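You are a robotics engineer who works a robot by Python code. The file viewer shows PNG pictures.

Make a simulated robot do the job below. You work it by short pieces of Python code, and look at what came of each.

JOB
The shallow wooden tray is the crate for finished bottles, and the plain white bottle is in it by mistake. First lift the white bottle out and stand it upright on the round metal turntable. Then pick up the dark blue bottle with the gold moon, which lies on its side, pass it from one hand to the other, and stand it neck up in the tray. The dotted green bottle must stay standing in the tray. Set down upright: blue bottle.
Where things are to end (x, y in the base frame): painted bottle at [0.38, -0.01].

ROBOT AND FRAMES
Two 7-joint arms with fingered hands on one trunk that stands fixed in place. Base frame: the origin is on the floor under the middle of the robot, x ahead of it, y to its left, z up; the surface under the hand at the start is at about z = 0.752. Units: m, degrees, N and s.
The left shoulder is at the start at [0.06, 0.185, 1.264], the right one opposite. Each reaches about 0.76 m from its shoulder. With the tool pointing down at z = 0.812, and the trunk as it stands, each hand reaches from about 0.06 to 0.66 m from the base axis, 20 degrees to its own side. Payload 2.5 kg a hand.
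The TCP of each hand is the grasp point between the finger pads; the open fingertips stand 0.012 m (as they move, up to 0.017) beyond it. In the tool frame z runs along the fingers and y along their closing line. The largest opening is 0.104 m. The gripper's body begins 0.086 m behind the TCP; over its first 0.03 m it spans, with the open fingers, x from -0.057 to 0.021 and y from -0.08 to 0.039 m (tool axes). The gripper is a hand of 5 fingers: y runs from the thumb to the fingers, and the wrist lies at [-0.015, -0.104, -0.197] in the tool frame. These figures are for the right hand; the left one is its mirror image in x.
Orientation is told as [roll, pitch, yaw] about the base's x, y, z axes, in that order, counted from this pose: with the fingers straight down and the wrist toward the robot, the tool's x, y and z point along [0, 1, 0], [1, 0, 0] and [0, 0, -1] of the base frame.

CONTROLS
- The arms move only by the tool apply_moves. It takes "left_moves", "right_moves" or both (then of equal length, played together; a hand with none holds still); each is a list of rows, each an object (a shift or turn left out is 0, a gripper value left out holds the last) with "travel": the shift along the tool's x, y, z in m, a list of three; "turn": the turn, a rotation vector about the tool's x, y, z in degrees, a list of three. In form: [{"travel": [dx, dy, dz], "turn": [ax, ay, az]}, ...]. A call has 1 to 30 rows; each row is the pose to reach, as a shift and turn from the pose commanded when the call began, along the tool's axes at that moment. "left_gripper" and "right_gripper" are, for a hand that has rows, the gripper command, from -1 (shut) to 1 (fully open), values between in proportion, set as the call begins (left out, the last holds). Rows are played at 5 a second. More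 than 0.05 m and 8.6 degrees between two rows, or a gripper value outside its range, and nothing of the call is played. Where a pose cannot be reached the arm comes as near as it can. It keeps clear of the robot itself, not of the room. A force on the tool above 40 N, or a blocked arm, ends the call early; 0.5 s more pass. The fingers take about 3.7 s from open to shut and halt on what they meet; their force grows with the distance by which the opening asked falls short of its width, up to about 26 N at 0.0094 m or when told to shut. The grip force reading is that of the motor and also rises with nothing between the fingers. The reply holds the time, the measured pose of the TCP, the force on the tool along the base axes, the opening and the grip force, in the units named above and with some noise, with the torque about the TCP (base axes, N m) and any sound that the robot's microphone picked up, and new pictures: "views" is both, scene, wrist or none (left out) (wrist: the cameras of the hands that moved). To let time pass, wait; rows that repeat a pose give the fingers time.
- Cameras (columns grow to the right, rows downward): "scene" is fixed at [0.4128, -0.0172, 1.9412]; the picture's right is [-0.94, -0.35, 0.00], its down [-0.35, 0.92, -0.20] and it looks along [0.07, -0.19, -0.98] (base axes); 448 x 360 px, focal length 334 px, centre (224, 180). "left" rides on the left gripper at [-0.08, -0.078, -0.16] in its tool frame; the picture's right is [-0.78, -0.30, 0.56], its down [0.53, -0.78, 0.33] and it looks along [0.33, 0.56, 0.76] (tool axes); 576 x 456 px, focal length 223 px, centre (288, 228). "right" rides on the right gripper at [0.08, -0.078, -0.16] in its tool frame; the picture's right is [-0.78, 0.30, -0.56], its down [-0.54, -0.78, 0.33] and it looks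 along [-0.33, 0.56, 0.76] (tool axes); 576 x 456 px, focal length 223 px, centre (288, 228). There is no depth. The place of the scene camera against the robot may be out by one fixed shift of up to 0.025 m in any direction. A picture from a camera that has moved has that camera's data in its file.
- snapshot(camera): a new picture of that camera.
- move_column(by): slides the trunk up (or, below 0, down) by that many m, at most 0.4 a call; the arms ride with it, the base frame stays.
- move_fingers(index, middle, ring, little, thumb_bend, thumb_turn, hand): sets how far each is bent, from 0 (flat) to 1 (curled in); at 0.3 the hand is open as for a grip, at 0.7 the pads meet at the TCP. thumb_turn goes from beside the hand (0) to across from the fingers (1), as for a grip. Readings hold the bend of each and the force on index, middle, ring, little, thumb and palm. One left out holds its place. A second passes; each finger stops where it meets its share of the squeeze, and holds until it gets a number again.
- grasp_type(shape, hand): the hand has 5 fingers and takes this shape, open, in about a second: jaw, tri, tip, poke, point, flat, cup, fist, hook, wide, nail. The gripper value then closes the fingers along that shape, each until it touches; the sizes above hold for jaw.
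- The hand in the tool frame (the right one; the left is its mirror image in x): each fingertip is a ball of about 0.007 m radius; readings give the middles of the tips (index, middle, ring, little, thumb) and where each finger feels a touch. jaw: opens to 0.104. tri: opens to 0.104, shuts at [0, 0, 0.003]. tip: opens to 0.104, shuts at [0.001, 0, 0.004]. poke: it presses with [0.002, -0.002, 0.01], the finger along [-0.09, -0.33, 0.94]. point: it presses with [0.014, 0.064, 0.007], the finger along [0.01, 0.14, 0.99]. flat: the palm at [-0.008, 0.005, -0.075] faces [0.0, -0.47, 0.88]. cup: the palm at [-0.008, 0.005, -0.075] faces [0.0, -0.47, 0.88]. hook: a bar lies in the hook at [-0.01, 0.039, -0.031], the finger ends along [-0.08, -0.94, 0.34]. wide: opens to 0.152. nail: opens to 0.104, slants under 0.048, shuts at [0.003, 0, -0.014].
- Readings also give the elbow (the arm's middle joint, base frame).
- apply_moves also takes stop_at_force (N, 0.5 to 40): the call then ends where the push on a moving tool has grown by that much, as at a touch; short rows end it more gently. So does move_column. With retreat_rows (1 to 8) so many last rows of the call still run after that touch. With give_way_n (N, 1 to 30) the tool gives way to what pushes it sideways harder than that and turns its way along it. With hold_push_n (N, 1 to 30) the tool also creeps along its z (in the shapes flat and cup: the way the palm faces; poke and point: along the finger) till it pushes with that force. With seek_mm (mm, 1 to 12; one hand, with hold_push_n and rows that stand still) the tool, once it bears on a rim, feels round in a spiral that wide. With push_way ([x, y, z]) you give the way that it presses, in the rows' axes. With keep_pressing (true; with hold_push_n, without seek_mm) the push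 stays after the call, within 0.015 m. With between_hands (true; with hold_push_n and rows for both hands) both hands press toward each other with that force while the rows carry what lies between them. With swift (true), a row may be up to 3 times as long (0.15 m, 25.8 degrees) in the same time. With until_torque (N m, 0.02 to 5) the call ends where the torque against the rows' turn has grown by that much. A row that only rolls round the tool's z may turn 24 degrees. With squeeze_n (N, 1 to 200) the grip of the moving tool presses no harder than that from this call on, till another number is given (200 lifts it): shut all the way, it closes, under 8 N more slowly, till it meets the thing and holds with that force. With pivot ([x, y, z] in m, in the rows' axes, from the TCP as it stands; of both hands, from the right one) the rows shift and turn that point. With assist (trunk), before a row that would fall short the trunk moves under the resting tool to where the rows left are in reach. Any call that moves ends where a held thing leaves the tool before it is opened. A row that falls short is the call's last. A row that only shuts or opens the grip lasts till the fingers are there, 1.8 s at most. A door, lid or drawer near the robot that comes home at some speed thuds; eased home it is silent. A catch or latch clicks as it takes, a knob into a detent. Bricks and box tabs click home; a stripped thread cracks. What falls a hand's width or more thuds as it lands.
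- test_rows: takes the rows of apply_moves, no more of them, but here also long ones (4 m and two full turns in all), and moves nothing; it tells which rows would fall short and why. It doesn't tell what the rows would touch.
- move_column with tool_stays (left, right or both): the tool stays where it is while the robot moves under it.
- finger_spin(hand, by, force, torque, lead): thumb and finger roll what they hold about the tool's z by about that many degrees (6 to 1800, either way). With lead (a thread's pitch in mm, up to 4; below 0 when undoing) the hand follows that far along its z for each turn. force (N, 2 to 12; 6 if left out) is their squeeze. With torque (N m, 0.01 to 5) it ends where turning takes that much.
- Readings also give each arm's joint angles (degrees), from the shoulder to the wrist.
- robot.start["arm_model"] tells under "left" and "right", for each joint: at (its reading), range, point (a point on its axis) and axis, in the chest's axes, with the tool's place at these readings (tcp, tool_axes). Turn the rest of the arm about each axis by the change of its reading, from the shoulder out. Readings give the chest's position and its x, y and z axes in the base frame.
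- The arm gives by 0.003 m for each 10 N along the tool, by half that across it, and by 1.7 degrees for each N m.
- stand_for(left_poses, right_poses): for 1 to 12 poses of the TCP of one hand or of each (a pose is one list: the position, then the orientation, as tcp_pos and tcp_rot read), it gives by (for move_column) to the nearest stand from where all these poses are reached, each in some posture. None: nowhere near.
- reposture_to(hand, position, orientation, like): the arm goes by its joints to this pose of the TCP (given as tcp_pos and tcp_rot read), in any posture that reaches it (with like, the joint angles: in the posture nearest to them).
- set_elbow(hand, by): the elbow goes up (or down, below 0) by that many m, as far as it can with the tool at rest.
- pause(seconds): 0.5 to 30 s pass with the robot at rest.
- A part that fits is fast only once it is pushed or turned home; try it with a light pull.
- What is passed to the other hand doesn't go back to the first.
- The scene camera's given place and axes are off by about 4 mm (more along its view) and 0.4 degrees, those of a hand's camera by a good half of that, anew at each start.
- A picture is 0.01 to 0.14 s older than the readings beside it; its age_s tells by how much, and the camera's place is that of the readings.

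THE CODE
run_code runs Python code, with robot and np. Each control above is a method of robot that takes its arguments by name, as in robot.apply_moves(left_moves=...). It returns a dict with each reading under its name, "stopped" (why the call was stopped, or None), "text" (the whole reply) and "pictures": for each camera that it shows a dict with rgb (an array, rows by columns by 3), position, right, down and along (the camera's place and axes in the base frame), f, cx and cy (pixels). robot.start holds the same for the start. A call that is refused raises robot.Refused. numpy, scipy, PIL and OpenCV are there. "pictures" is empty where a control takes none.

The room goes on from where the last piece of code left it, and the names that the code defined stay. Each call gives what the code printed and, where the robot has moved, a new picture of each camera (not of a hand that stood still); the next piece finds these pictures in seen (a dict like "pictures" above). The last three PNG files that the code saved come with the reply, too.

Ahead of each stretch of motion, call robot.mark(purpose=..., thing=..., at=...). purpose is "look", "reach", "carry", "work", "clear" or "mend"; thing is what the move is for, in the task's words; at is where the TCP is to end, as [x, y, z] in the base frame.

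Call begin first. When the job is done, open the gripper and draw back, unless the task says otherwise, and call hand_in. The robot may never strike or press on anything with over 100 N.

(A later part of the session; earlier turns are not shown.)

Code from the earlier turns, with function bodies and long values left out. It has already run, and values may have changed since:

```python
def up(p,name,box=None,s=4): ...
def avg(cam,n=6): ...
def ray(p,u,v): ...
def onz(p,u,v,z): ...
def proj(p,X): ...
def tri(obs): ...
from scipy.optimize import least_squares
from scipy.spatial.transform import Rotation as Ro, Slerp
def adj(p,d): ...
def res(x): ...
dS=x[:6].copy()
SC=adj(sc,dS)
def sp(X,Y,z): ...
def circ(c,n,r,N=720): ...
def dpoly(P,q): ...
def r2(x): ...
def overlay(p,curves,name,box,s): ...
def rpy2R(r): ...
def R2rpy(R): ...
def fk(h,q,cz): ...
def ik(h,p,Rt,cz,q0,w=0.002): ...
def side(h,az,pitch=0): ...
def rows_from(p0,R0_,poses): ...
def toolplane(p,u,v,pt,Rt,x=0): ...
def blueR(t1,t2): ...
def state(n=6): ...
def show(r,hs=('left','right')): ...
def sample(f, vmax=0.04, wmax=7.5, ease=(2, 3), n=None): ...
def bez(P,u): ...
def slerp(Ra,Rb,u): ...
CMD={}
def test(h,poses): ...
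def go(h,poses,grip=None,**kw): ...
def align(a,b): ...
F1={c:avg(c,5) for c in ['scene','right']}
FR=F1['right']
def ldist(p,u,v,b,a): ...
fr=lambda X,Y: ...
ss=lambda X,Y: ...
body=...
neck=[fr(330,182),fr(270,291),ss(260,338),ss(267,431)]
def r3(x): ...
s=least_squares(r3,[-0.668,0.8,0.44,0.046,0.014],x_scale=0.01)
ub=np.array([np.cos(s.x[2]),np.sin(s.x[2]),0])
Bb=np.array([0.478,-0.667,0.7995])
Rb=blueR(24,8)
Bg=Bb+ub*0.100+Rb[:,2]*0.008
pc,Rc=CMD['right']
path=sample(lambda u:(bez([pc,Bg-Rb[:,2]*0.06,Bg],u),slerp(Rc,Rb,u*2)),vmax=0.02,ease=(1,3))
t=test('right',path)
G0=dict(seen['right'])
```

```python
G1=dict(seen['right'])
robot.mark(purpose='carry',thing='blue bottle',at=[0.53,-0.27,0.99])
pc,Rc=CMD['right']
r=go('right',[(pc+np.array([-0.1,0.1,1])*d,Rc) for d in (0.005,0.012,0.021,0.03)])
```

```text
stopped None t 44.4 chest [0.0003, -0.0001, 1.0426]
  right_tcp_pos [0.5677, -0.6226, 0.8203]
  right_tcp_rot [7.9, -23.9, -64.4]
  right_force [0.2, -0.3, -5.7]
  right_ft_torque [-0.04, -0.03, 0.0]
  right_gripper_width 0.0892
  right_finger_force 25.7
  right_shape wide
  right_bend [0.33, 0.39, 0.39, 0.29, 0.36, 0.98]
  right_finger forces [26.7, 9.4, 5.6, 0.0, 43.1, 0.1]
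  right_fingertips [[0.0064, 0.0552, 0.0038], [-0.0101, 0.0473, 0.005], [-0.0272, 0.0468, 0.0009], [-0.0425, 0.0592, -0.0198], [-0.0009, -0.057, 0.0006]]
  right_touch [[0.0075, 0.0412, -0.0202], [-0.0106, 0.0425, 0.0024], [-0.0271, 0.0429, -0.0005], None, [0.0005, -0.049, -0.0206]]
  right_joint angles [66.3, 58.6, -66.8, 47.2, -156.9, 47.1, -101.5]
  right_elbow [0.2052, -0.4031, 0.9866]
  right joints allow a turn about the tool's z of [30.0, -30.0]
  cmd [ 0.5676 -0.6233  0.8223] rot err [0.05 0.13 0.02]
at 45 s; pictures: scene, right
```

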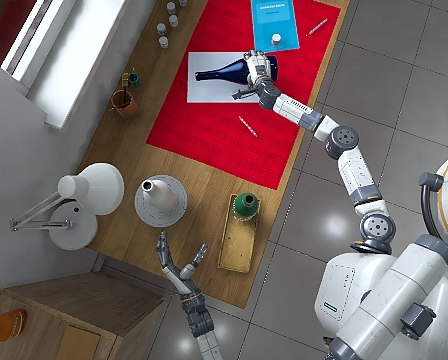

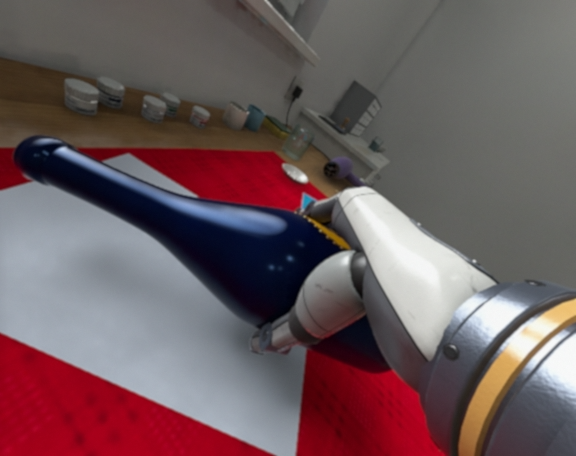

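```python
G2=dict(seen['right'])
G3=avg('right',3)
def lipc(p):
    a=np.array(p['rgb'],float)[100:215,0:60];m=(a[...,2]>a[...,0]+8)&(a.sum(2)<200);v,u=np.nonzero(m);return round(u.mean(),1),round(v.mean()+100,1),m.sum()
print([lipc(p) for p in (G0,G1,G2,G3)])
pc,Rc=CMD['right']
Rh=side('right',45)@Ro.from_rotvec([0,np.radians(11),0]).as_matrix()
print(Rc.T@ub, Rh.T@[0,0,1], np.degrees(Ro.from_matrix(Rc.T@Rh).magnitude()))
Hh=np.array([0.53,-0.28,0.99])
for cz,dz in((1.043,0),(1.193,0.15)):
    q=r['right_joint angles'];p1=pc+[0,0,dz]
    path=sample(lambda u:(bez([p1,[0.55,-0.56,0.97+dz*0.15],Hh],u),slerp(Rc,Rh,u)),vmax=0.035,wmax=6.5)
    for p,R in path:
        q,e=ik('right',p,R,cz,q);print(np.round(p,3),np.round(q),round(e,3),np.round(fk('right',q,cz)[2][3],3))
```

```text
[(np.float64(36.1), np.float64(144.4), np.int64(1952)), (np.float64(39.4), np.float64(147.4), np.int64(1656)), (np.float64(40.6), np.float64(160.2), np.int64(1467)), (np.float64(41.7), np.float64(154.1), np.int64(1371))]
[9.90268069e-01 6.90224877e-17 1.39173101e-01] [0.98162718 0.         0.190809  ] 100.69532756098162
[ 0.567 -0.621  0.828] [  66.   60.  -66.   49. -155.   47. -102.] 0.0 [ 0.201 -0.41   0.99 ]
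[ 0.565 -0.615  0.84 ] [  66.   63.  -65.   54. -152.   46. -102.] 0.0 [ 0.188 -0.418  0.995]
[ 0.563 -0.605  0.856] [  65.   68.  -63.   60. -146.   45. -102.] 0.0 [ 0.171 -0.429  1.002]
[ 0.561 -0.593  0.872] [  64.   72.  -62.   65. -141.   43. -101.] 0.0 [ 0.154 -0.436  1.008]
[ 0.559 -0.58   0.886] [  63.   76.  -61.   69. -135.   40. -100.] 0.0 [ 0.139 -0.442  1.014]
[ 0.557 -0.565  0.9  ] [  62.   79.  -60.   73. -130.   37.  -98.] 0.0 [ 0.125 -0.447  1.02 ]
[ 0.554 -0.549  0.913] [  61.   82.  -60.   77. -126.   33.  -96.] 0.0 [ 0.111 -0.45   1.026]
[ 0.552 -0.53   0.925] [  60.   85.  -60.   81. -123.   29.  -93.] 0.0 [ 0.099 -0.453  1.032]
[ 0.55  -0.511  0.936] [  59.   88.  -61.   84. -121.   24.  -88.] 0.0 [ 0.089 -0.454  1.037]
[ 0.548 -0.49   0.946] [  58.   90.  -62.   88. -122.   19.  -82.] 0.001 [ 0.079 -0.455  1.042]
[ 0.545 -0.467  0.955] [  58.   92.  -64.   92. -128.   14.  -70.] 0.002 [ 0.072 -0.455  1.046]
[ 0.543 -0.442  0.963] [  62.   93.  -71.   96. -146.   10.  -47.] 0.006 [ 0.067 -0.456  1.047]
[ 0.541 -0.416  0.97 ] [ 113.   94. -120.  100. -164.    9.  -29.] 0.032 [ 0.063 -0.456  1.033]
[ 0.538 -0.389  0.976] [ 142.   98. -147.  104. -164.   10.  -29.] 0.526 [ 0.058 -0.454  1.013]
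[ 0.536 -0.359  0.981] [ 143.  100. -147.  108. -164.   10.  -27.] 1.703 [ 0.053 -0.453  1.005]
[ 0.534 -0.329  0.985] [ 144.  101. -147.  112. -164.   10.  -25.] 3.089 [ 0.049 -0.452  1.   ]
[ 0.532 -0.305  0.988] [ 144.  102. -147.  116. -164.   10.  -23.] 4.271 [ 0.047 -0.451  0.996]
[ 0.531 -0.288  0.989] [ 144.  102. -147.  118. -164.   10.  -22.] 5.115 [ 0.046 -0.451  0.995]
[ 0.53 -0.28  0.99] [ 145.  103. -147.  119. -164.   11.  -21.] 5.55 [ 0.046 -0.451  0.994]
[ 0.567 -0.621  0.973] [  66.   60.  -66.   49. -156.   46. -101.] 0.0 [ 0.202 -0.409  1.138]
[ 0.565 -0.615  0.975] [  64.   63.  -65.   52. -153.   44. -100.] 0.0 [ 0.19  -0.416  1.14 ]
[ 0.563 -0.605  0.977] [  62.   67.  -64.   58. -149.   41.  -97.] 0.0 [ 0.173 -0.426  1.142]
[ 0.561 -0.593  0.979] [  59.   70.  -63.   62. -145.   37.  -94.] 0.0 [ 0.157 -0.433  1.145]
[ 0.559 -0.58   0.981] [  56.   74.  -63.   66. -142.   33.  -91.] 0.0 [ 0.143 -0.439  1.149]
[ 0.557 -0.565  0.982] [  53.   76.  -62.   69. -140.   28.  -86.] 0.0 [ 0.13  -0.443  1.152]
[ 0.554 -0.549  0.984] [  50.   79.  -62.   73. -140.   22.  -80.] 0.001 [ 0.119 -0.447  1.156]
[ 0.552 -0.53   0.985] [  45.   81.  -60.   76. -144.   17.  -70.] 0.001 [ 0.11  -0.449  1.158]
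[ 0.55  -0.511  0.987] [  36.   82.  -53.   79. -155.   12.  -55.] 0.003 [ 0.101 -0.45   1.156]
[ 0.548 -0.49   0.988] [  15.   80.  -30.   82. -164.    9.  -46.] 0.004 [ 0.091 -0.449  1.142]
[ 0.545 -0.467  0.988] [   0.   75.  -13.   84. -164.    7.  -49.] 0.002 [ 0.08  -0.444  1.117]
[ 0.543 -0.442  0.989] [  -5.   69.   -5.   87. -164.    5.  -52.] 0.001 [ 0.072 -0.436  1.092]
[ 0.541 -0.416  0.99 ] [  -7.   63.   -1.   89. -164.    2.  -54.] 0.0 [ 0.065 -0.425  1.067]
[ 0.538 -0.389  0.99 ] [  -7.   57.    0.   90. -164.   -1.  -56.] 0.0 [ 0.061 -0.411  1.043]
[ 0.536 -0.36   0.99 ] [  -7.   51.    1.   92. -164.   -4.  -58.] 0.0 [ 0.059 -0.394  1.021]
[ 0.534 -0.329  0.99 ] [  -6.   45.    0.   92. -164.   -7.  -60.] 0.0 [ 0.059 -0.375  1.   ]
[ 0.532 -0.305  0.99 ] [  -5.   40.   -1.   92. -164.  -10.  -62.] 0.0 [ 0.061 -0.359  0.985]
[ 0.531 -0.288  0.99 ] [  -5.   37.   -2.   92. -164.  -13.  -63.] 0.0 [ 0.062 -0.348  0.977]
[ 0.53 -0.28  0.99] [  -4.   36.   -2.   92. -164.  -14.  -64.] 0.0 [ 0.063 -0.342  0.973]
at 47 s; pictures: none, as the robot has not moved
```

```python
import cv2
G4=robot.snapshot(camera='right')['pictures']['right']
im=np.concatenate([np.array(p['rgb'])[110:400,0:400] for p in (G2,G4)],0)
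up({'rgb':im},'a.png',None,2)
g=lambda p:np.array(p['rgb'],np.float32)[125:200,5:120].mean(2)
print(cv2.phaseCorrelate(g(G2),g(G4)))
Rh=side('right',20)@Ro.from_rotvec([0,np.radians(11),0]).as_matrix()
Hh=np.array([0.53,-0.29,0.99])
cz,dz=1.193,0.15
q=r['right_joint angles'];p1=pc+[0,0,dz]
path=sample(lambda u:(bez([p1,[0.535,-0.50,0.99],Hh],u),slerp(Rc,Rh,u)),vmax=0.035,wmax=6.5)
for p,R in path:
    q,e=ik('right',p,R,cz,q);print(np.round(p,3),np.round(q),round(e,3),np.round(fk('right',q,cz)[2][3],3))
```

```text
((-1.1961313145941546, 0.16421268766041663), 0.21751927216847738)
[ 0.566 -0.618  0.973] [  65.   60.  -66.   50. -157.   47.  -99.] 0.0 [ 0.2   -0.41   1.138]
[ 0.564 -0.607  0.974] [  63.   64.  -65.   57. -156.   47.  -94.] 0.0 [ 0.185 -0.419  1.138]
[ 0.56  -0.59   0.977] [  59.   68.  -64.   65. -157.   46.  -86.] 0.0 [ 0.165 -0.429  1.141]
[ 0.556 -0.572  0.978] [  56.   72.  -63.   72. -158.   44.  -77.] 0.0 [ 0.147 -0.436  1.144]
[ 0.553 -0.554  0.98 ] [  52.   75.  -63.   79. -161.   42.  -66.] 0.0 [ 0.133 -0.442  1.147]
[ 0.549 -0.535  0.982] [  37.   76.  -47.   84. -164.   41.  -62.] 0.294 [ 0.118 -0.444  1.139]
[ 0.547 -0.515  0.983] [   9.   56.    3.   88. -164.   44.  -89.] 0.798 [ 0.103 -0.409  1.048]
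[ 0.544 -0.494  0.985] [  13.   28.   28.   92. -164.   46. -123.] 0.763 [ 0.131 -0.319  0.969]
[ 0.541 -0.473  0.986] [  22.    8.   43.   96. -164.   48. -146.] 0.216 [ 0.173 -0.234  0.952]
[ 0.539 -0.451  0.987] [  20.    3.   44.   99. -161.   45. -145.] 0.0 [ 0.165 -0.215  0.945]
[ 0.537 -0.428  0.988] [  17.   -0.   44.  102. -156.   42. -144.] 0.0 [ 0.154 -0.198  0.939]
[ 0.535 -0.405  0.989] [  14.   -4.   43.  103. -151.   38. -144.] 0.0 [ 0.142 -0.182  0.935]
[ 0.534 -0.38   0.989] [  11.   -6.   41.  104. -145.   32. -145.] 0.0 [ 0.128 -0.167  0.932]
[ 0.532 -0.355  0.99 ] [   8.   -8.   37.  105. -138.   26. -147.] 0.0 [ 0.113 -0.157  0.929]
[ 0.531 -0.33   0.99 ] [   4.   -9.   32.  104. -130.   18. -148.] 0.001 [ 0.095 -0.155  0.926]
[ 0.531 -0.31   0.99 ] [   0.   -6.   25.  103. -123.    9. -148.] 0.001 [ 0.079 -0.166  0.924]
[ 0.53  -0.297  0.99 ] [  -2.   -3.   19.  102. -120.    2. -146.] 0.001 [ 0.068 -0.179  0.922]
[ 0.53 -0.29  0.99] [  -3.   -1.   16.  101. -119.   -2. -144.] 0.0 [ 0.065 -0.187  0.922]
at 49 s; pictures: a.png
```

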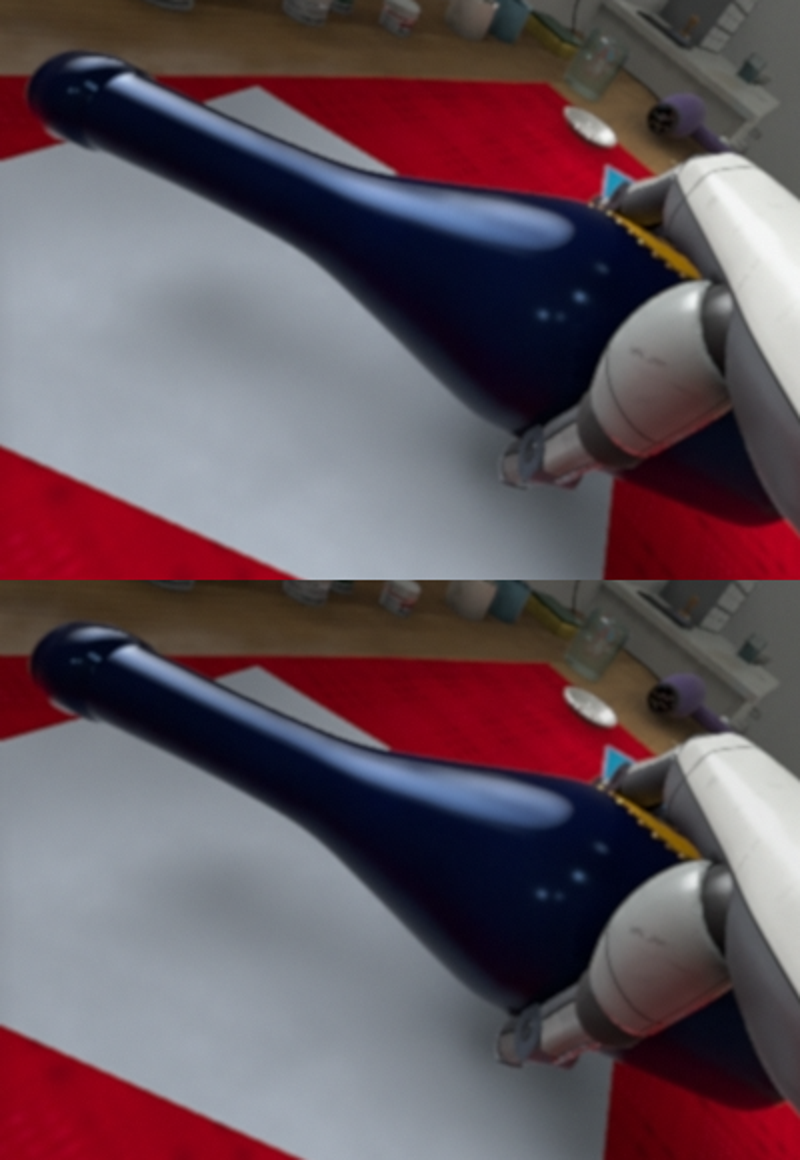

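```python
import time
def feat(p):
    a=cv2.GaussianBlur(np.array(p['rgb'],np.float32),(0,0),0.8)
    out=[]
    for u,v0,v1 in ((100,195,225),(170,240,270),(215,285,312)):
        c=a[v0:v1,u-1:u+2,1].mean(1);d=np.maximum(np.diff(c),0)**2;out.append(round(float((d*(np.arange(len(d))+v0+1)).sum()/d.sum()),2))
    for u,v0,v1 in ((250,195,215),(360,355,380)):
        c=a[v0:v1,u-1:u+2,0].mean(1);d=np.diff(c)**2;out.append(round(float((d*(np.arange(len(d))+v0+1)).sum()/d.sum()),2))
    return out
print(feat(G1),feat(G2),feat(G3),feat(G4),sep='\n')
for i in range(3):
    s_=robot.snapshot(camera='right');print(s_.get('time'),feat(s_['pictures']['right']));time.sleep(0.5)
print(s_.keys())
```

```text
[199.13, 246.06, 297.91, 203.28, 370.65]
[207.74, 251.68, 295.62, 206.87, 369.33]
[202.8, 249.24, 295.14, 205.71, 372.08]
[204.01, 249.97, 295.33, 206.04, 371.52]
None [206.01, 250.84, 295.5, 206.49, 370.31]
None [205.99, 250.87, 295.54, 206.51, 370.31]
None [205.73, 250.74, 295.45, 206.42, 370.37]
dict_keys(['stopped', 'text', 'taken', 'pictures'])
at 52 s; pictures: none, as the robot has not moved
```

```python
r=robot.move_column(by=0.15);show(r)
for h in('left','right'): CMD[h]=(CMD[h][0]+[0,0,0.15],CMD[h][1])
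pc,Rc=CMD['right']
opts={}
for az in (45,55,65,75):
    Rh=side('right',az)@Ro.from_rotvec([0,np.radians(10.5),0]).as_matrix()
    path=sample(lambda u:(bez([pc,[0.54,-0.50,0.99],Hh],u),slerp(Rc,Rh,u)),vmax=0.035,wmax=6.5);opts[az]=path
    print(az);test('right',path)
```

```text
stopped None t 56.4 chest [0.0009, -0.0004, 1.1924]
  left_tcp_pos [0.5371, 0.0219, 1.1493]
  left_tcp_rot [-90.2, 0.0, 5.1]
  left_force [-0.2, -0.3, -0.2]
  left_ft_torque [0.03, 0.01, 0.02]
  left_gripper_width 0.0976
  left_finger_force 0.0
  left_shape jaw
  left_bend [0.3, 0.3, 0.3, 0.31, 0.35, 0.97]
  left_finger forces [0.0, 0.0, 0.0, 0.0, 0.0, 0.0]
  left_fingertips [[-0.0067, 0.0586, 0.0033], [0.0104, 0.0595, 0.0038], [0.0284, 0.0599, 0.0002], [0.043, 0.0566, -0.0189], [0.0005, -0.059, 0.0009]]
  left_joint angles [68.7, 53.3, -74.8, 103.3, 54.4, -0.7, 113.0]
  left_elbow [0.2253, 0.39, 1.1339]
  right_tcp_pos [0.5675, -0.6226, 0.97]
  right_tcp_rot [7.9, -23.9, -64.4]
  right_force [-0.2, -0.3, -5.3]
  right_ft_torque [-0.04, -0.04, -0.01]
  right_gripper_width 0.0889
  right_finger_force 26.0
  right_shape wide
  right_bend [0.33, 0.39, 0.39, 0.29, 0.37, 0.97]
  right_finger forces [27.6, 8.8, 4.4, 0.0, 42.1, 0.0]
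  right_fingertips [[0.0064, 0.0552, 0.0038], [-0.0101, 0.0473, 0.005], [-0.0279, 0.0459, 0.0004], [-0.0425, 0.0592, -0.0198], [0.0004, -0.0574, 0.0018]]
  right_touch [[0.0072, 0.0416, -0.0203], [-0.0121, 0.0426, 0.0042], [-0.027, 0.0426, -0.0009], None, [0.0006, -0.0487, -0.0209]]
  right_joint angles [65.7, 58.4, -65.7, 47.1, -157.4, 47.1, -101.7]
  right_elbow [0.2105, -0.4051, 1.134]
45
18 rows: every row is in reach
right fingertips at the last pose, as now bent (base frame): [[0.57, -0.326, 0.995], [0.568, -0.318, 0.979], [0.567, -0.318, 0.961], [0.563, -0.339, 0.943], [0.49, -0.248, 0.989]]
55
19 rows: every row is in reach
right fingertips at the last pose, as now bent (base frame): [[0.576, -0.318, 0.995], [0.572, -0.311, 0.979], [0.571, -0.311, 0.961], [0.571, -0.333, 0.943], [0.483, -0.256, 0.989]]
65
20 rows: right hand would fall short: row 19, 20 (row 19: joint 7 at its end (1 is at the shoulder); short by 0.005 m and 2.0 degrees; another posture of the arm reaches the last pose; with assist the robot looks for a place from which the rows are in reach)
right fingertips at the last pose, as now bent (base frame): [[0.58, -0.31, 0.995], [0.575, -0.303, 0.979], [0.575, -0.304, 0.961], [0.578, -0.325, 0.943], [0.478, -0.264, 0.989]]
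75
20 rows: right hand would fall short: row 17, 18, 19, 20 (row 17: joint 7 at its end (1 is at the shoulder); short by 0.01 m and 3.0 degrees; another posture of the arm reaches the last pose; with assist the robot looks for a place from which the rows are in reach)
right fingertips at the last pose, as now bent (base frame): [[0.583, -0.301, 0.995], [0.577, -0.295, 0.979], [0.576, -0.296, 0.961], [0.583, -0.316, 0.943], [0.475, -0.273, 0.989]]
at 57 s; pictures: scene, right, left
```

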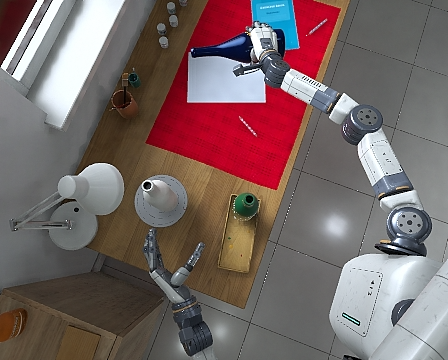

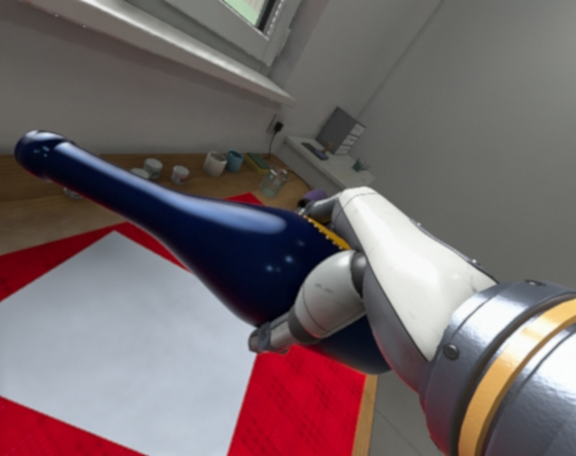

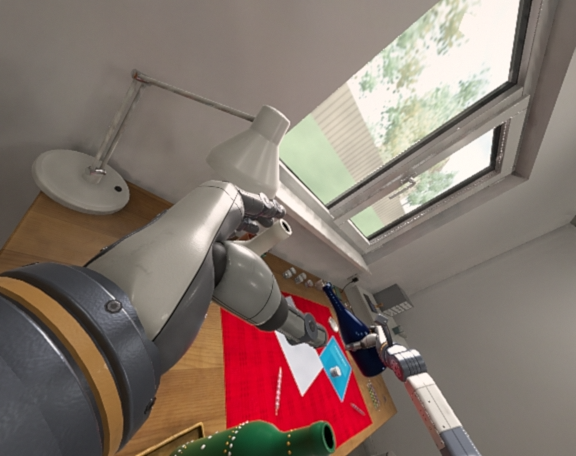

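```python
Rh=side('right',45)@Ro.from_rotvec([0,np.radians(9.5),0]).as_matrix()
pc,Rc=CMD['right']
pathR=sample(lambda u:(bez([pc,[0.54,-0.50,0.99],Hh],u),slerp(Rc,Rh,u)),vmax=0.033,wmax=6.0,ease=(3,4))
pl,Rl=CMD['left'];Rn=side('left',-88);pn=np.array([0.525,-0.195,1.155])
pathL=sample(lambda u:(bez([pl,[0.52,-0.06,1.16],pn],u),slerp(Rl,Rn,u)),n=len(pathR),ease=(5,4))
ret=[(Hh-Rh[:,2]*0.06,Rh),(Hh-Rh[:,2]*0.12+[0,-0.02,0],Rh)]
t=robot.test_rows(left_moves=rows_from(pl,Rl,pathL+[(np.array([0.53,-0.29,1.155]),Rn)]*2),right_moves=rows_from(pc,Rc,pathR+ret));print(len(pathR),t['text'])
if 'every row' in t['text']:
    robot.mark(purpose='carry',thing='blue bottle',at=Hh.tolist())
    r=robot.apply_moves(left_moves=rows_from(pl,Rl,pathL),right_moves=rows_from(pc,Rc,pathR),left_gripper=0.5);show(r)
    if not r['stopped']: CMD['left']=pathL[-1];CMD['right']=pathR[-1]
```

```text
21 every row is in reach
left fingertips at the last pose, as now bent (base frame): [[0.589, -0.289, 1.161], [0.589, -0.29, 1.144], [0.59, -0.286, 1.127], [0.586, -0.267, 1.112], [0.471, -0.291, 1.155]]
right fingertips at the last pose, as now bent (base frame): [[0.487, -0.43, 0.976], [0.484, -0.421, 0.959], [0.483, -0.422, 0.943], [0.478, -0.444, 0.923], [0.406, -0.352, 0.969]]
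stopped None t 64.1 chest [0.0009, 0.0, 1.1928]
  left_tcp_pos [0.5255, -0.1936, 1.1539]
  left_tcp_rot [-90.0, 0.1, 1.7]
  left_force [0.3, 0.2, 0.0]
  left_ft_torque [0.01, -0.02, -0.01]
  left_gripper_width 0.0764
  left_finger_force 0.1
  left_shape jaw
  left_bend [0.4, 0.4, 0.4, 0.41, 0.41, 0.99]
  left_finger forces [0.0, 0.0, 0.0, 0.0, 0.0, 0.1]
  left_fingertips [[-0.0064, 0.0459, 0.0037], [0.0107, 0.0458, 0.0037], [0.028, 0.0476, 0.0013], [0.0433, 0.0469, -0.014], [-0.0001, -0.047, 0.0035]]
  left_joint angles [55.3, 9.0, -56.0, 90.1, 24.8, -25.3, 115.5]
  left_elbow [0.2876, 0.2093, 1.0504]
  right_tcp_pos [0.5306, -0.2889, 0.9877]
  right_tcp_rot [99.6, 0.0, -44.8]
  right_force [-1.6, 0.2, -6.0]
  right_ft_torque [0.01, -0.05, 0.0]
  right_gripper_width 0.0892
  right_finger_force 26.5
  right_shape wide
  right_bend [0.32, 0.39, 0.39, 0.29, 0.36, 0.98]
  right_finger forces [30.8, 8.9, 3.5, 0.0, 43.2, 0.0]
  right_fingertips [[0.0048, 0.0548, 0.004], [-0.0116, 0.0472, 0.0045], [-0.0279, 0.0459, 0.0004], [-0.0425, 0.0592, -0.0198], [-0.0004, -0.0565, 0.0006]]
  right_touch [[0.0066, 0.0421, -0.0191], [-0.0122, 0.0429, 0.004], [-0.0283, 0.043, -0.0003], None, [-0.001, -0.0483, -0.021]]
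  right_joint angles [-4.4, 43.2, -7.7, 91.8, -140.8, -15.9, -81.1]
  right_elbow [0.0666, -0.3679, 0.9949]
  left joints allow a turn about the tool's z of [90.0, -110.0]
  right joints allow a turn about the tool's z of [40.0, -70.0]
at 64 s; pictures: scene, right, left
```

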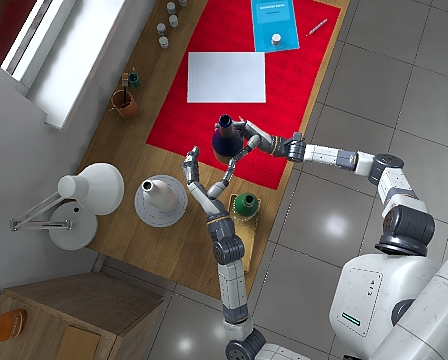

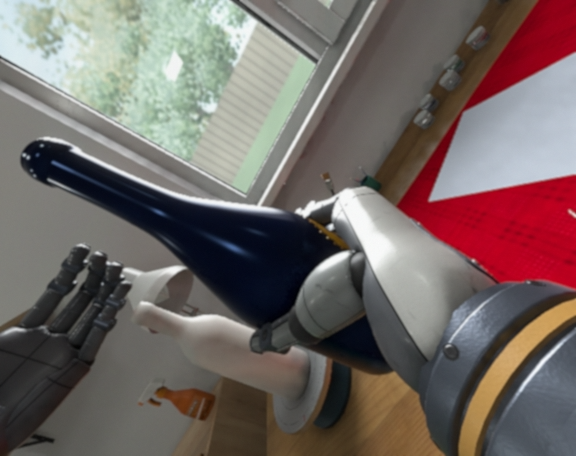

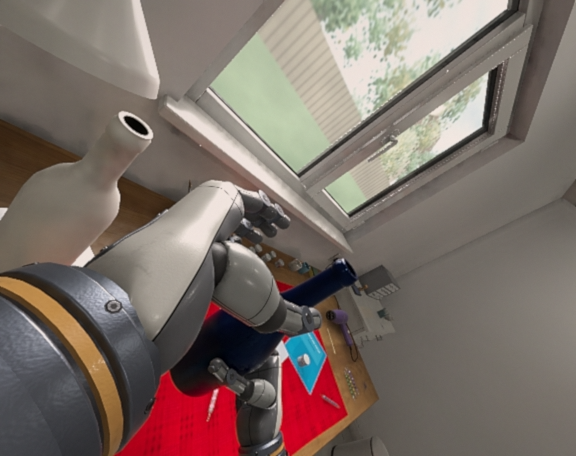

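```python
H1={c:avg(c,3) for c in ['scene','left','right']}
bp=[(0.0,0.038),(0.012,0.047),(0.06,0.047),(0.115,0.0475),(0.152,0.0364),(0.19,0.0225),(0.213,0.017),(0.245,0.0152),(0.28,0.0143),(0.288,0.016),(0.299,0.014)]
top,e=tri([(SC,225.5,121),(H1['left'],346,269),(H1['right'],40,160)]);print(top,e)
cen=np.array(r['right_tcp_pos'])+rpy2R(r['right_tcp_rot'])@[0,-0.004,-0.005];print(cen)
ax=(top-cen)/np.linalg.norm(top-cen);print(ax)
cvb=[circ(top+ax*(s_-0.299),ax,r_,60) for s_,r_ in bp]
overlay(adj(H1['scene'],dS),[cvb[1],cvb[3],cvb[-1]],'a.png',(180,100,280,200),9)
overlay(H1['left'],cvb,'b.png',(150,220,400,420),4.5)
overlay(H1['right'],cvb,'c.png',(0,110,420,400),3)
```

```text
[ 0.53103124 -0.27922169  1.17919212] [0.0026, 0.0049, 0.0032]
[ 0.52428788 -0.28957963  0.98686616]
[0.03498993 0.05374531 0.99794145]
at 64 s; pictures: a.png, b.png, c.png
```

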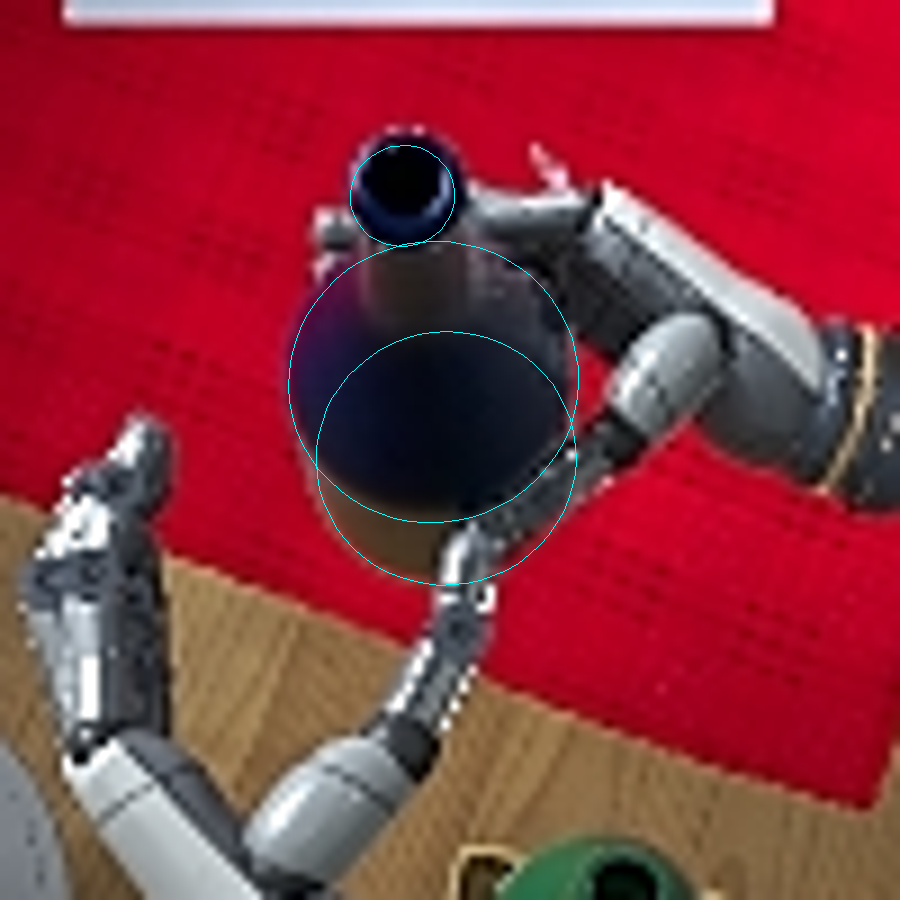

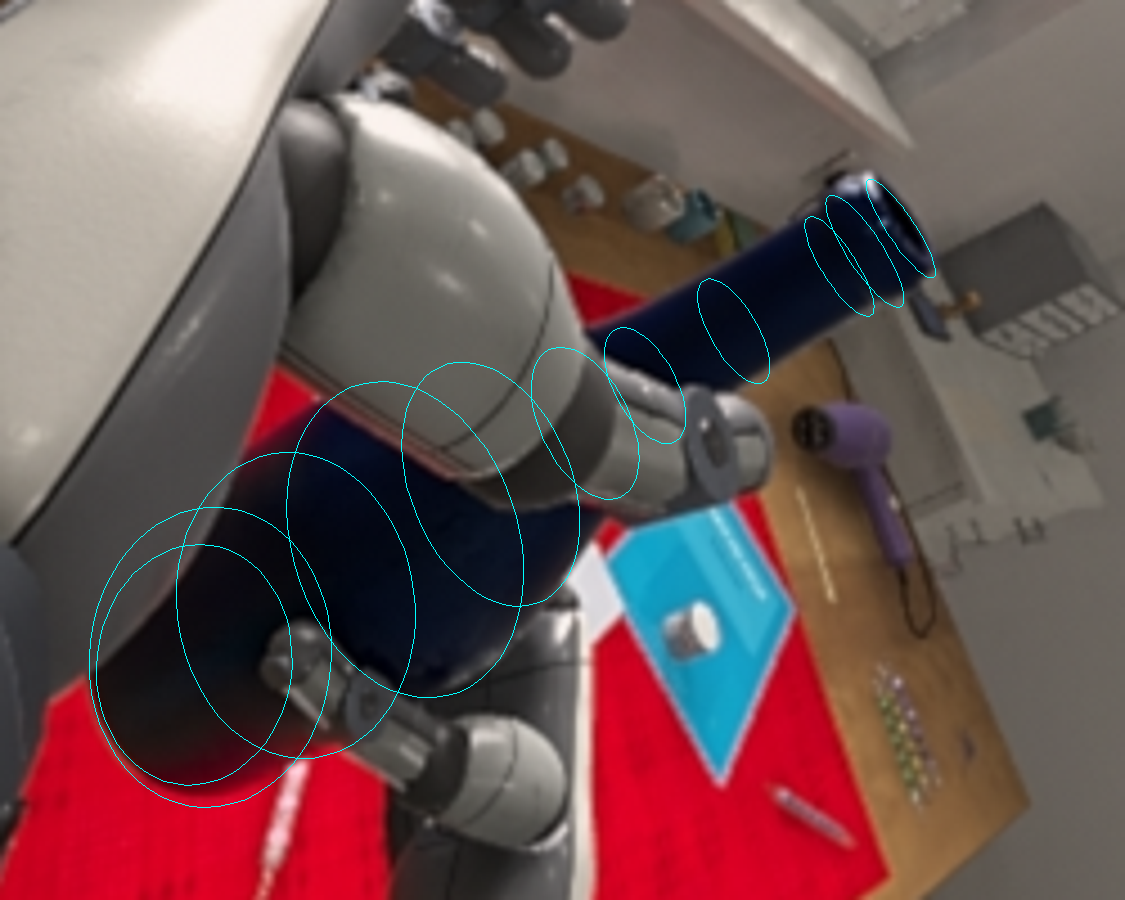

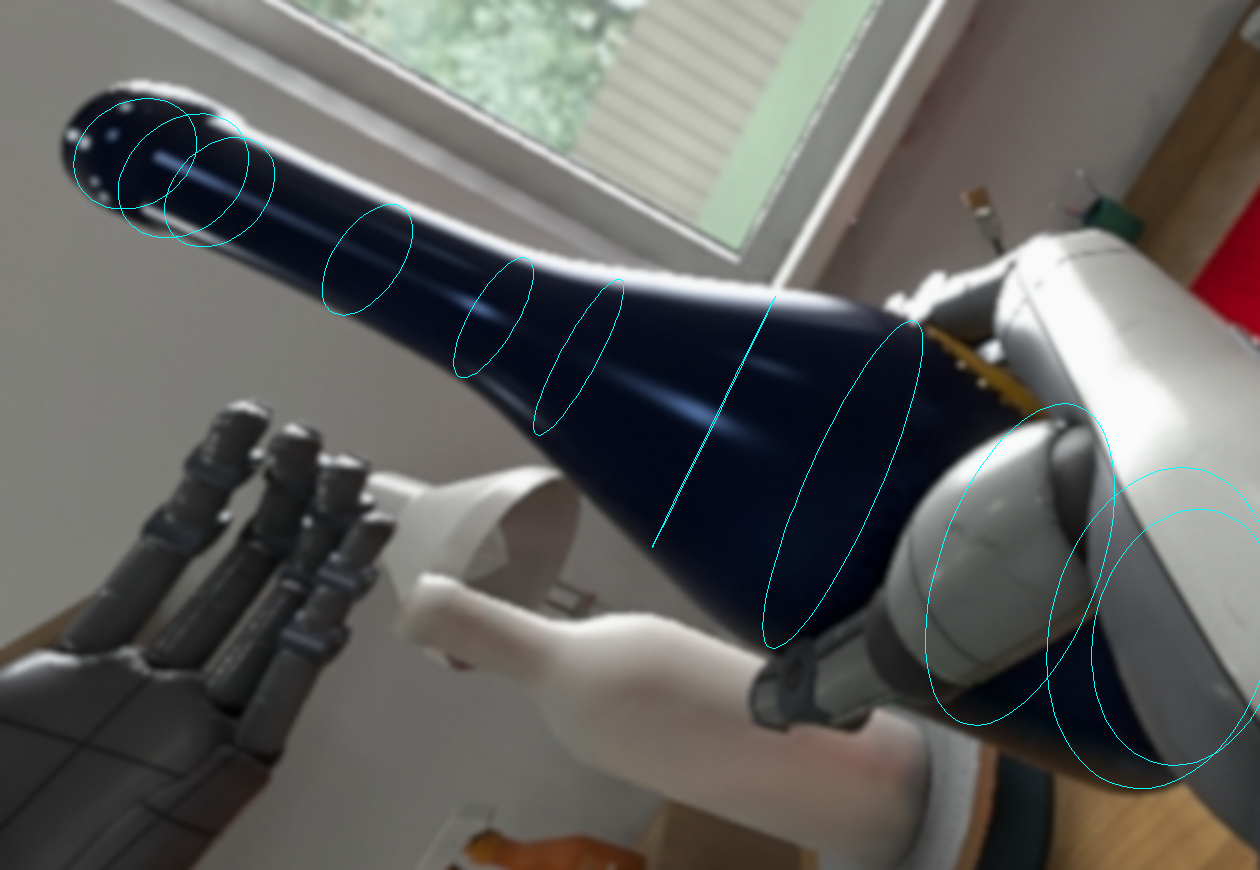

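```python
pc,Rc=CMD['right']
top=np.array([0.532,-0.281,1.181]);cen=np.array([0.526,-0.289,0.987]);ax=(top-cen)/np.linalg.norm(top-cen)
top_t=Rc.T@(top-pc);Rh2=align(ax,[0,0,1])@Rc;ph2=pc+[0.004,0.008,0.025]
top2=ph2+Rh2@top_t;print(top2)
pl,Rl=CMD['left'];Rn=side('left',-88,-6);print(np.round(Rn,3))
pn=top2-[0,0,0.032]-Rn[:,2]*0.002
pathL=sample(lambda u:(bez([pl,pn-Rn[:,2]*0.05,pn],u),slerp(Rl,Rn,u)),vmax=0.02,ease=(1,3));N=len(pathL)
pathR=sample(lambda u:(pc+(ph2-pc)*u,slerp(Rc,Rh2,u)),n=N-2,ease=(2,2));pathR+=[pathR[-1]]*2
t=robot.test_rows(left_moves=rows_from(pl,Rl,pathL),right_moves=rows_from(pc,Rc,pathR));print(N,t['text'])
print('wrist',pn+Rn@[0.015,-0.104,-0.197])
if 'every row' in t['text']:
    robot.mark(purpose='reach',thing='blue bottle',at=pn.tolist())
    r=robot.apply_moves(left_moves=rows_from(pl,Rl,pathL),right_moves=rows_from(pc,Rc,pathR));show(r)
    if not r['stopped']: CMD['left']=pathL[-1];CMD['right']=pathR[-1]
    H2={c:avg(c,2) for c in ['scene','left','right']}
    up(H2['scene'],'a.png',(180,90,280,190),9);up(H2['right'],'b.png',(0,80,240,320),4)
```

```text
[ 0.53009393 -0.28087476  1.20617917]
[[ 0.004  0.999  0.035]
 [-0.104  0.035 -0.994]
 [-0.995  0.     0.105]]
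7 every row is in reach
left fingertips at the last pose, as now bent (base frame): [[0.576, -0.279, 1.18], [0.576, -0.281, 1.163], [0.577, -0.279, 1.146], [0.576, -0.266, 1.13], [0.483, -0.282, 1.174]]
right fingertips at the last pose, as now bent (base frame): [[0.574, -0.318, 1.019], [0.572, -0.309, 1.003], [0.571, -0.309, 0.986], [0.568, -0.33, 0.967], [0.494, -0.24, 1.013]]
wrist [ 0.41930505 -0.08828198  1.13846018]
stopped None t 66.0 chest [0.0009, -0.0001, 1.1924]
  left_tcp_pos [0.5281, -0.2774, 1.1736]
  left_tcp_rot [-95.9, 0.0, 1.8]
  left_force [0.2, 0.3, 0.0]
  left_ft_torque [0.01, 0.0, 0.03]
  left_gripper_width 0.0764
  left_finger_force 0.0
  left_shape jaw
  left_bend [0.4, 0.4, 0.4, 0.41, 0.41, 0.99]
  left_finger forces [0.0, 0.0, 0.1, 0.0, 0.0, 0.1]
  left_fingertips [[-0.0064, 0.0459, 0.0037], [0.0107, 0.0458, 0.0037], [0.028, 0.0476, 0.0013], [0.0433, 0.0469, -0.014], [-0.0001, -0.047, 0.0035]]
  left_joint angles [58.3, -8.4, -57.3, 71.8, 7.1, -18.6, 129.7]
  left_elbow [0.2936, 0.1288, 1.065]
  right_tcp_pos [0.5338, -0.2803, 1.0145]
  right_tcp_rot [102.4, 0.5, -45.1]
  right_force [-0.2, 1.0, -6.1]
  right_ft_torque [0.04, -0.04, -0.01]
  right_gripper_width 0.0892
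  right_finger_force 25.6
  right_shape wide
  right_bend [0.32, 0.39, 0.39, 0.29, 0.36, 0.98]
  right_finger forces [30.6, 9.1, 3.7, 0.0, 43.1, 0.0]
  right_fingertips [[0.0048, 0.0548, 0.004], [-0.0116, 0.0472, 0.0045], [-0.0279, 0.0459, 0.0004], [-0.0425, 0.0592, -0.0198], [-0.0004, -0.0565, 0.0006]]
  right_touch [[0.0064, 0.0419, -0.0188], [-0.0114, 0.0427, 0.0036], [-0.0277, 0.0435, -0.0004], None, [0.0005, -0.0485, -0.021]]
  right_joint angles [-3.7, 41.0, -5.1, 95.2, -139.7, -12.7, -82.0]
  right_elbow [0.0652, -0.363, 0.9853]
  left joints allow a turn about the tool's z of [20.0, -90.0]
  right joints allow a turn about the tool's z of [160.0, -80.0]
at 66 s; pictures: scene, right, left, a.png, b.png
```

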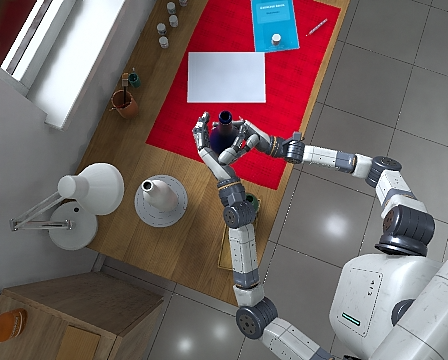

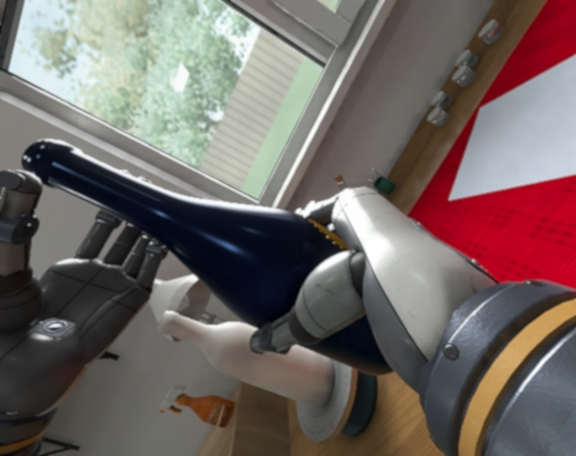

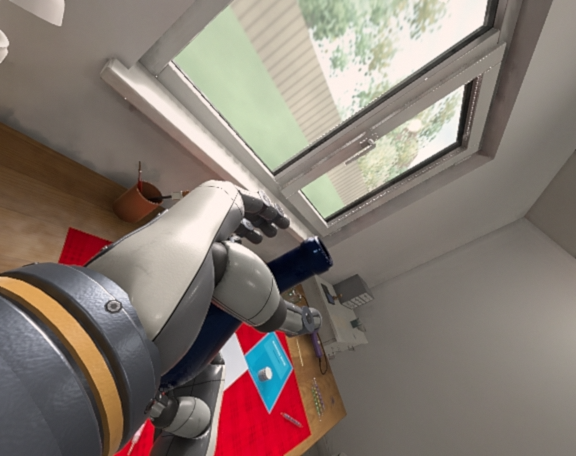

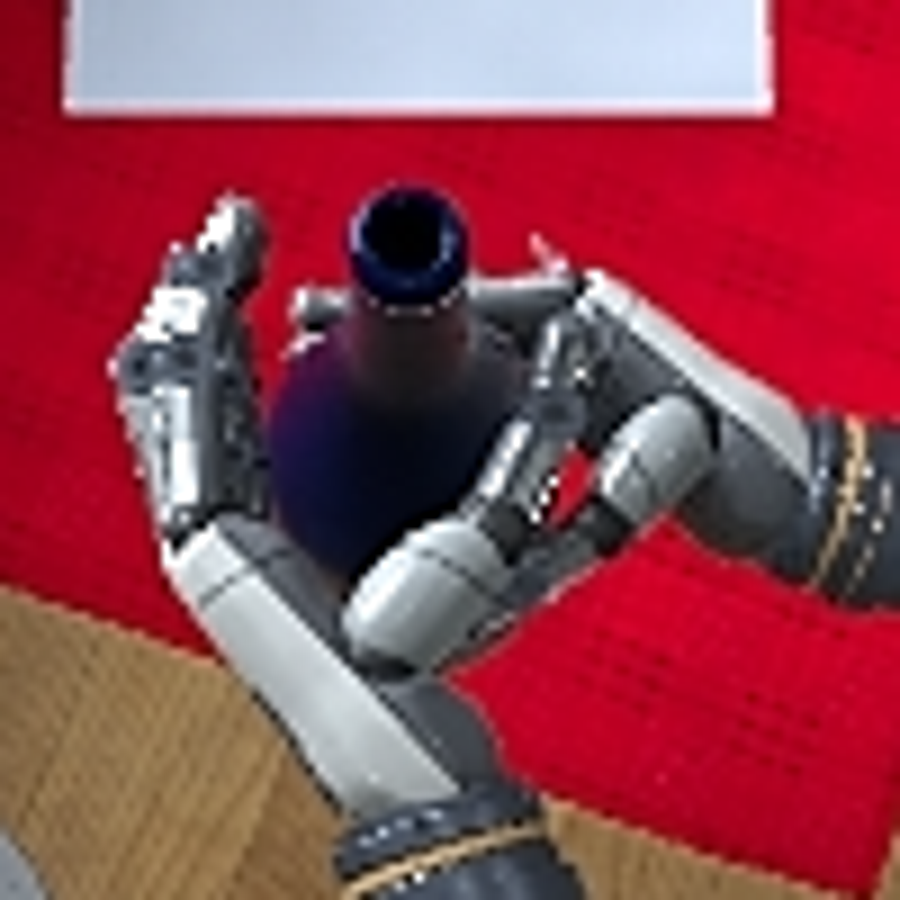

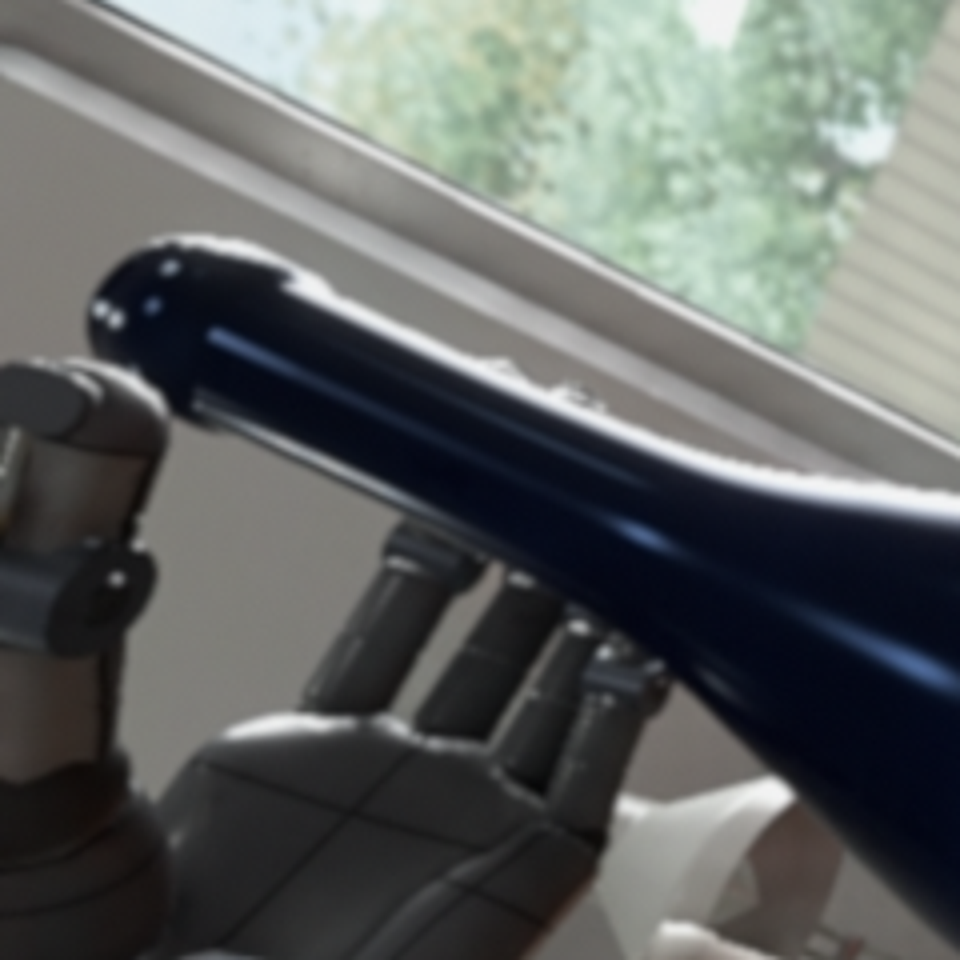

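```python
pl,Rl=CMD['left'];pm=np.array(r['left_tcp_pos'])
f=lambda X,Y,z:Rl.T@(onz(SC,180+X/9,90+Y/9,z)-pm)
print('index',f(240,222,1.180),'thumb',f(563,340,1.174),'top',f(407,237,1.205))
nk=onz(SC,180+407/9,90+237/9,1.205);nk[2]=1.174;print('neck at tcp height',Rl.T@(nk-pm))
X,e=tri([(SC,180+407/9,90+237/9),(H2['left'],324,251)]);print(X,e,Rl.T@(X-pm))
overlay(H2['left'],[circ(top2+np.array([0,0,1.])*(s_-0.299),[0,0,1],r_,60) for s_,r_ in bp[-5:]],'a.png',(220,180,360,350),6)
```

```text
index [-0.00584298  0.04984456  0.00563511] thumb [-9.47180360e-05 -4.21589355e-02  2.92552698e-03] top [-0.03065081  0.00274592  0.00877368]
neck at tcp height [0.00017937 0.00274592 0.00553329]
[ 0.53142718 -0.28212425  1.20606673] [0.0006, 0.0006] [-0.03178322  0.00316028  0.00820469]
at 66 s; pictures: a.png
```

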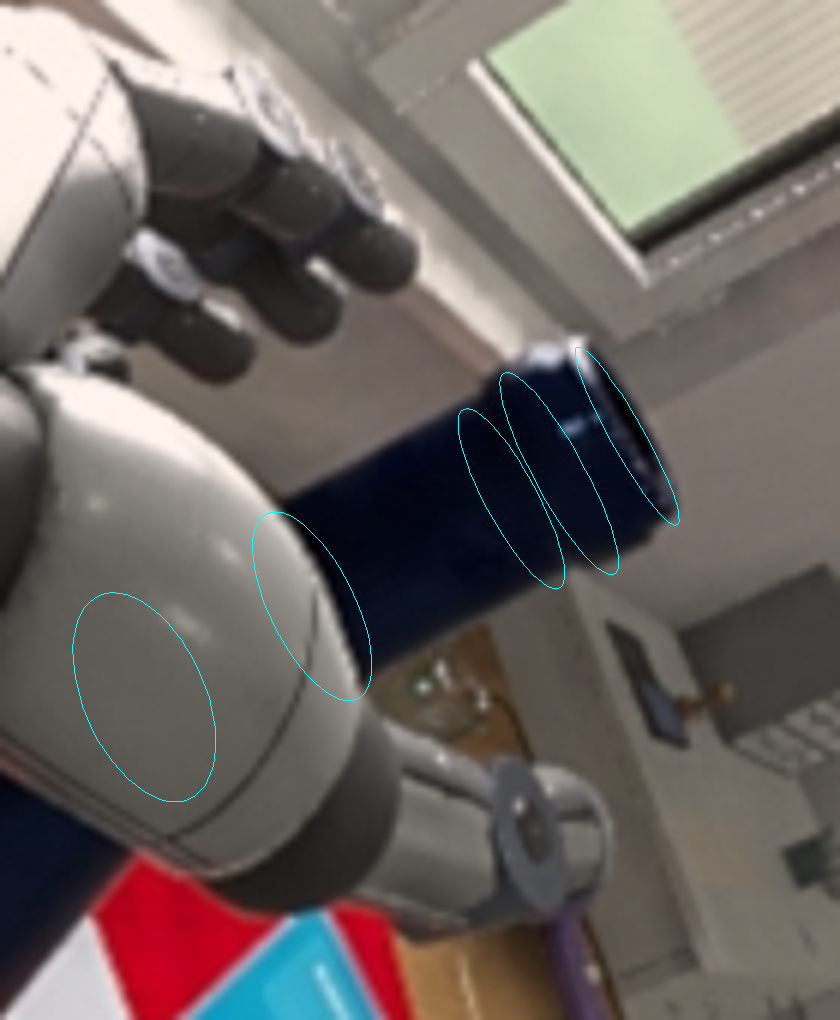

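```python
pl,Rl=CMD['left'];pg=pl+Rl[:,2]*0.003
r=go('left',[(pg,Rl)]*12,grip=-1);show(r,('right',))
```

```text
stopped None t 69.5 chest [0.0008, 0.0, 1.1925]
  left_tcp_pos [0.5274, -0.2795, 1.1742]
  left_tcp_rot [-95.9, -0.4, 1.7]
  left_force [1.5, 0.1, 1.1]
  left_mean force [0.66, -0.06, -0.05]
  left_ft_torque [0.06, -0.21, 0.02]
  left_gripper_width 0.0179
  left_finger_force 25.9
  left_shape jaw
  left_bend [0.63, 0.63, 0.63, 0.66, 0.58, 1.0]
  left_finger forces [13.2, 8.1, 3.7, 2.7, 25.9, 0.1]
  left_fingertips [[-0.0072, 0.0143, 0.0047], [0.0102, 0.0163, 0.0045], [0.0281, 0.0161, 0.0], [0.0432, 0.0148, -0.0125], [-0.0006, -0.0233, 0.0033]]
  left_touch [[-0.0074, 0.0107, 0.0041], [0.011, 0.012, 0.0035], [0.028, 0.0134, -0.0001], [0.0438, 0.0109, -0.0099], [0.0, -0.0179, 0.0025]]
  left_joint angles [58.8, -8.5, -57.9, 71.6, 5.6, -18.5, 131.5]
  left_elbow [0.2911, 0.1259, 1.0649]
  left joints allow a turn about the tool's z of [20.0, -90.0]
  cmd [ 0.5301 -0.2819  1.1743] rot err [ 0.11 -0.4  -0.3 ]
stopped None t 69.5 chest [0.0008, 0.0, 1.1925]
  right_tcp_pos [0.5341, -0.2807, 1.0147]
  right_tcp_rot [102.4, 0.4, -44.9]
  right_force [-1.6, -0.5, -5.6]
  right_mean force [-0.65, -0.13, -5.97]
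  right_ft_torque [-0.05, -0.13, 0.06]
  right_gripper_width 0.0892
  right_finger_force 25.9
  right_shape wide
  right_bend [0.33, 0.39, 0.39, 0.29, 0.36, 0.98]
  right_finger forces [29.7, 9.1, 3.6, 0.0, 44.0, 0.0]
  right_fingertips [[0.0048, 0.0548, 0.004], [-0.0116, 0.0472, 0.0045], [-0.0274, 0.0484, 0.0009], [-0.0425, 0.0592, -0.0198], [-0.0004, -0.0565, 0.0006]]
  right_touch [[0.0061, 0.0423, -0.0186], [-0.0118, 0.0429, 0.0038], [-0.0272, 0.0434, 0.0], None, [0.0006, -0.0484, -0.0209]]
  right_joint angles [-3.8, 41.2, -5.2, 95.2, -139.7, -13.0, -82.0]
  right_elbow [0.0667, -0.3615, 0.9928]
at 70 s; pictures: scene, left
```

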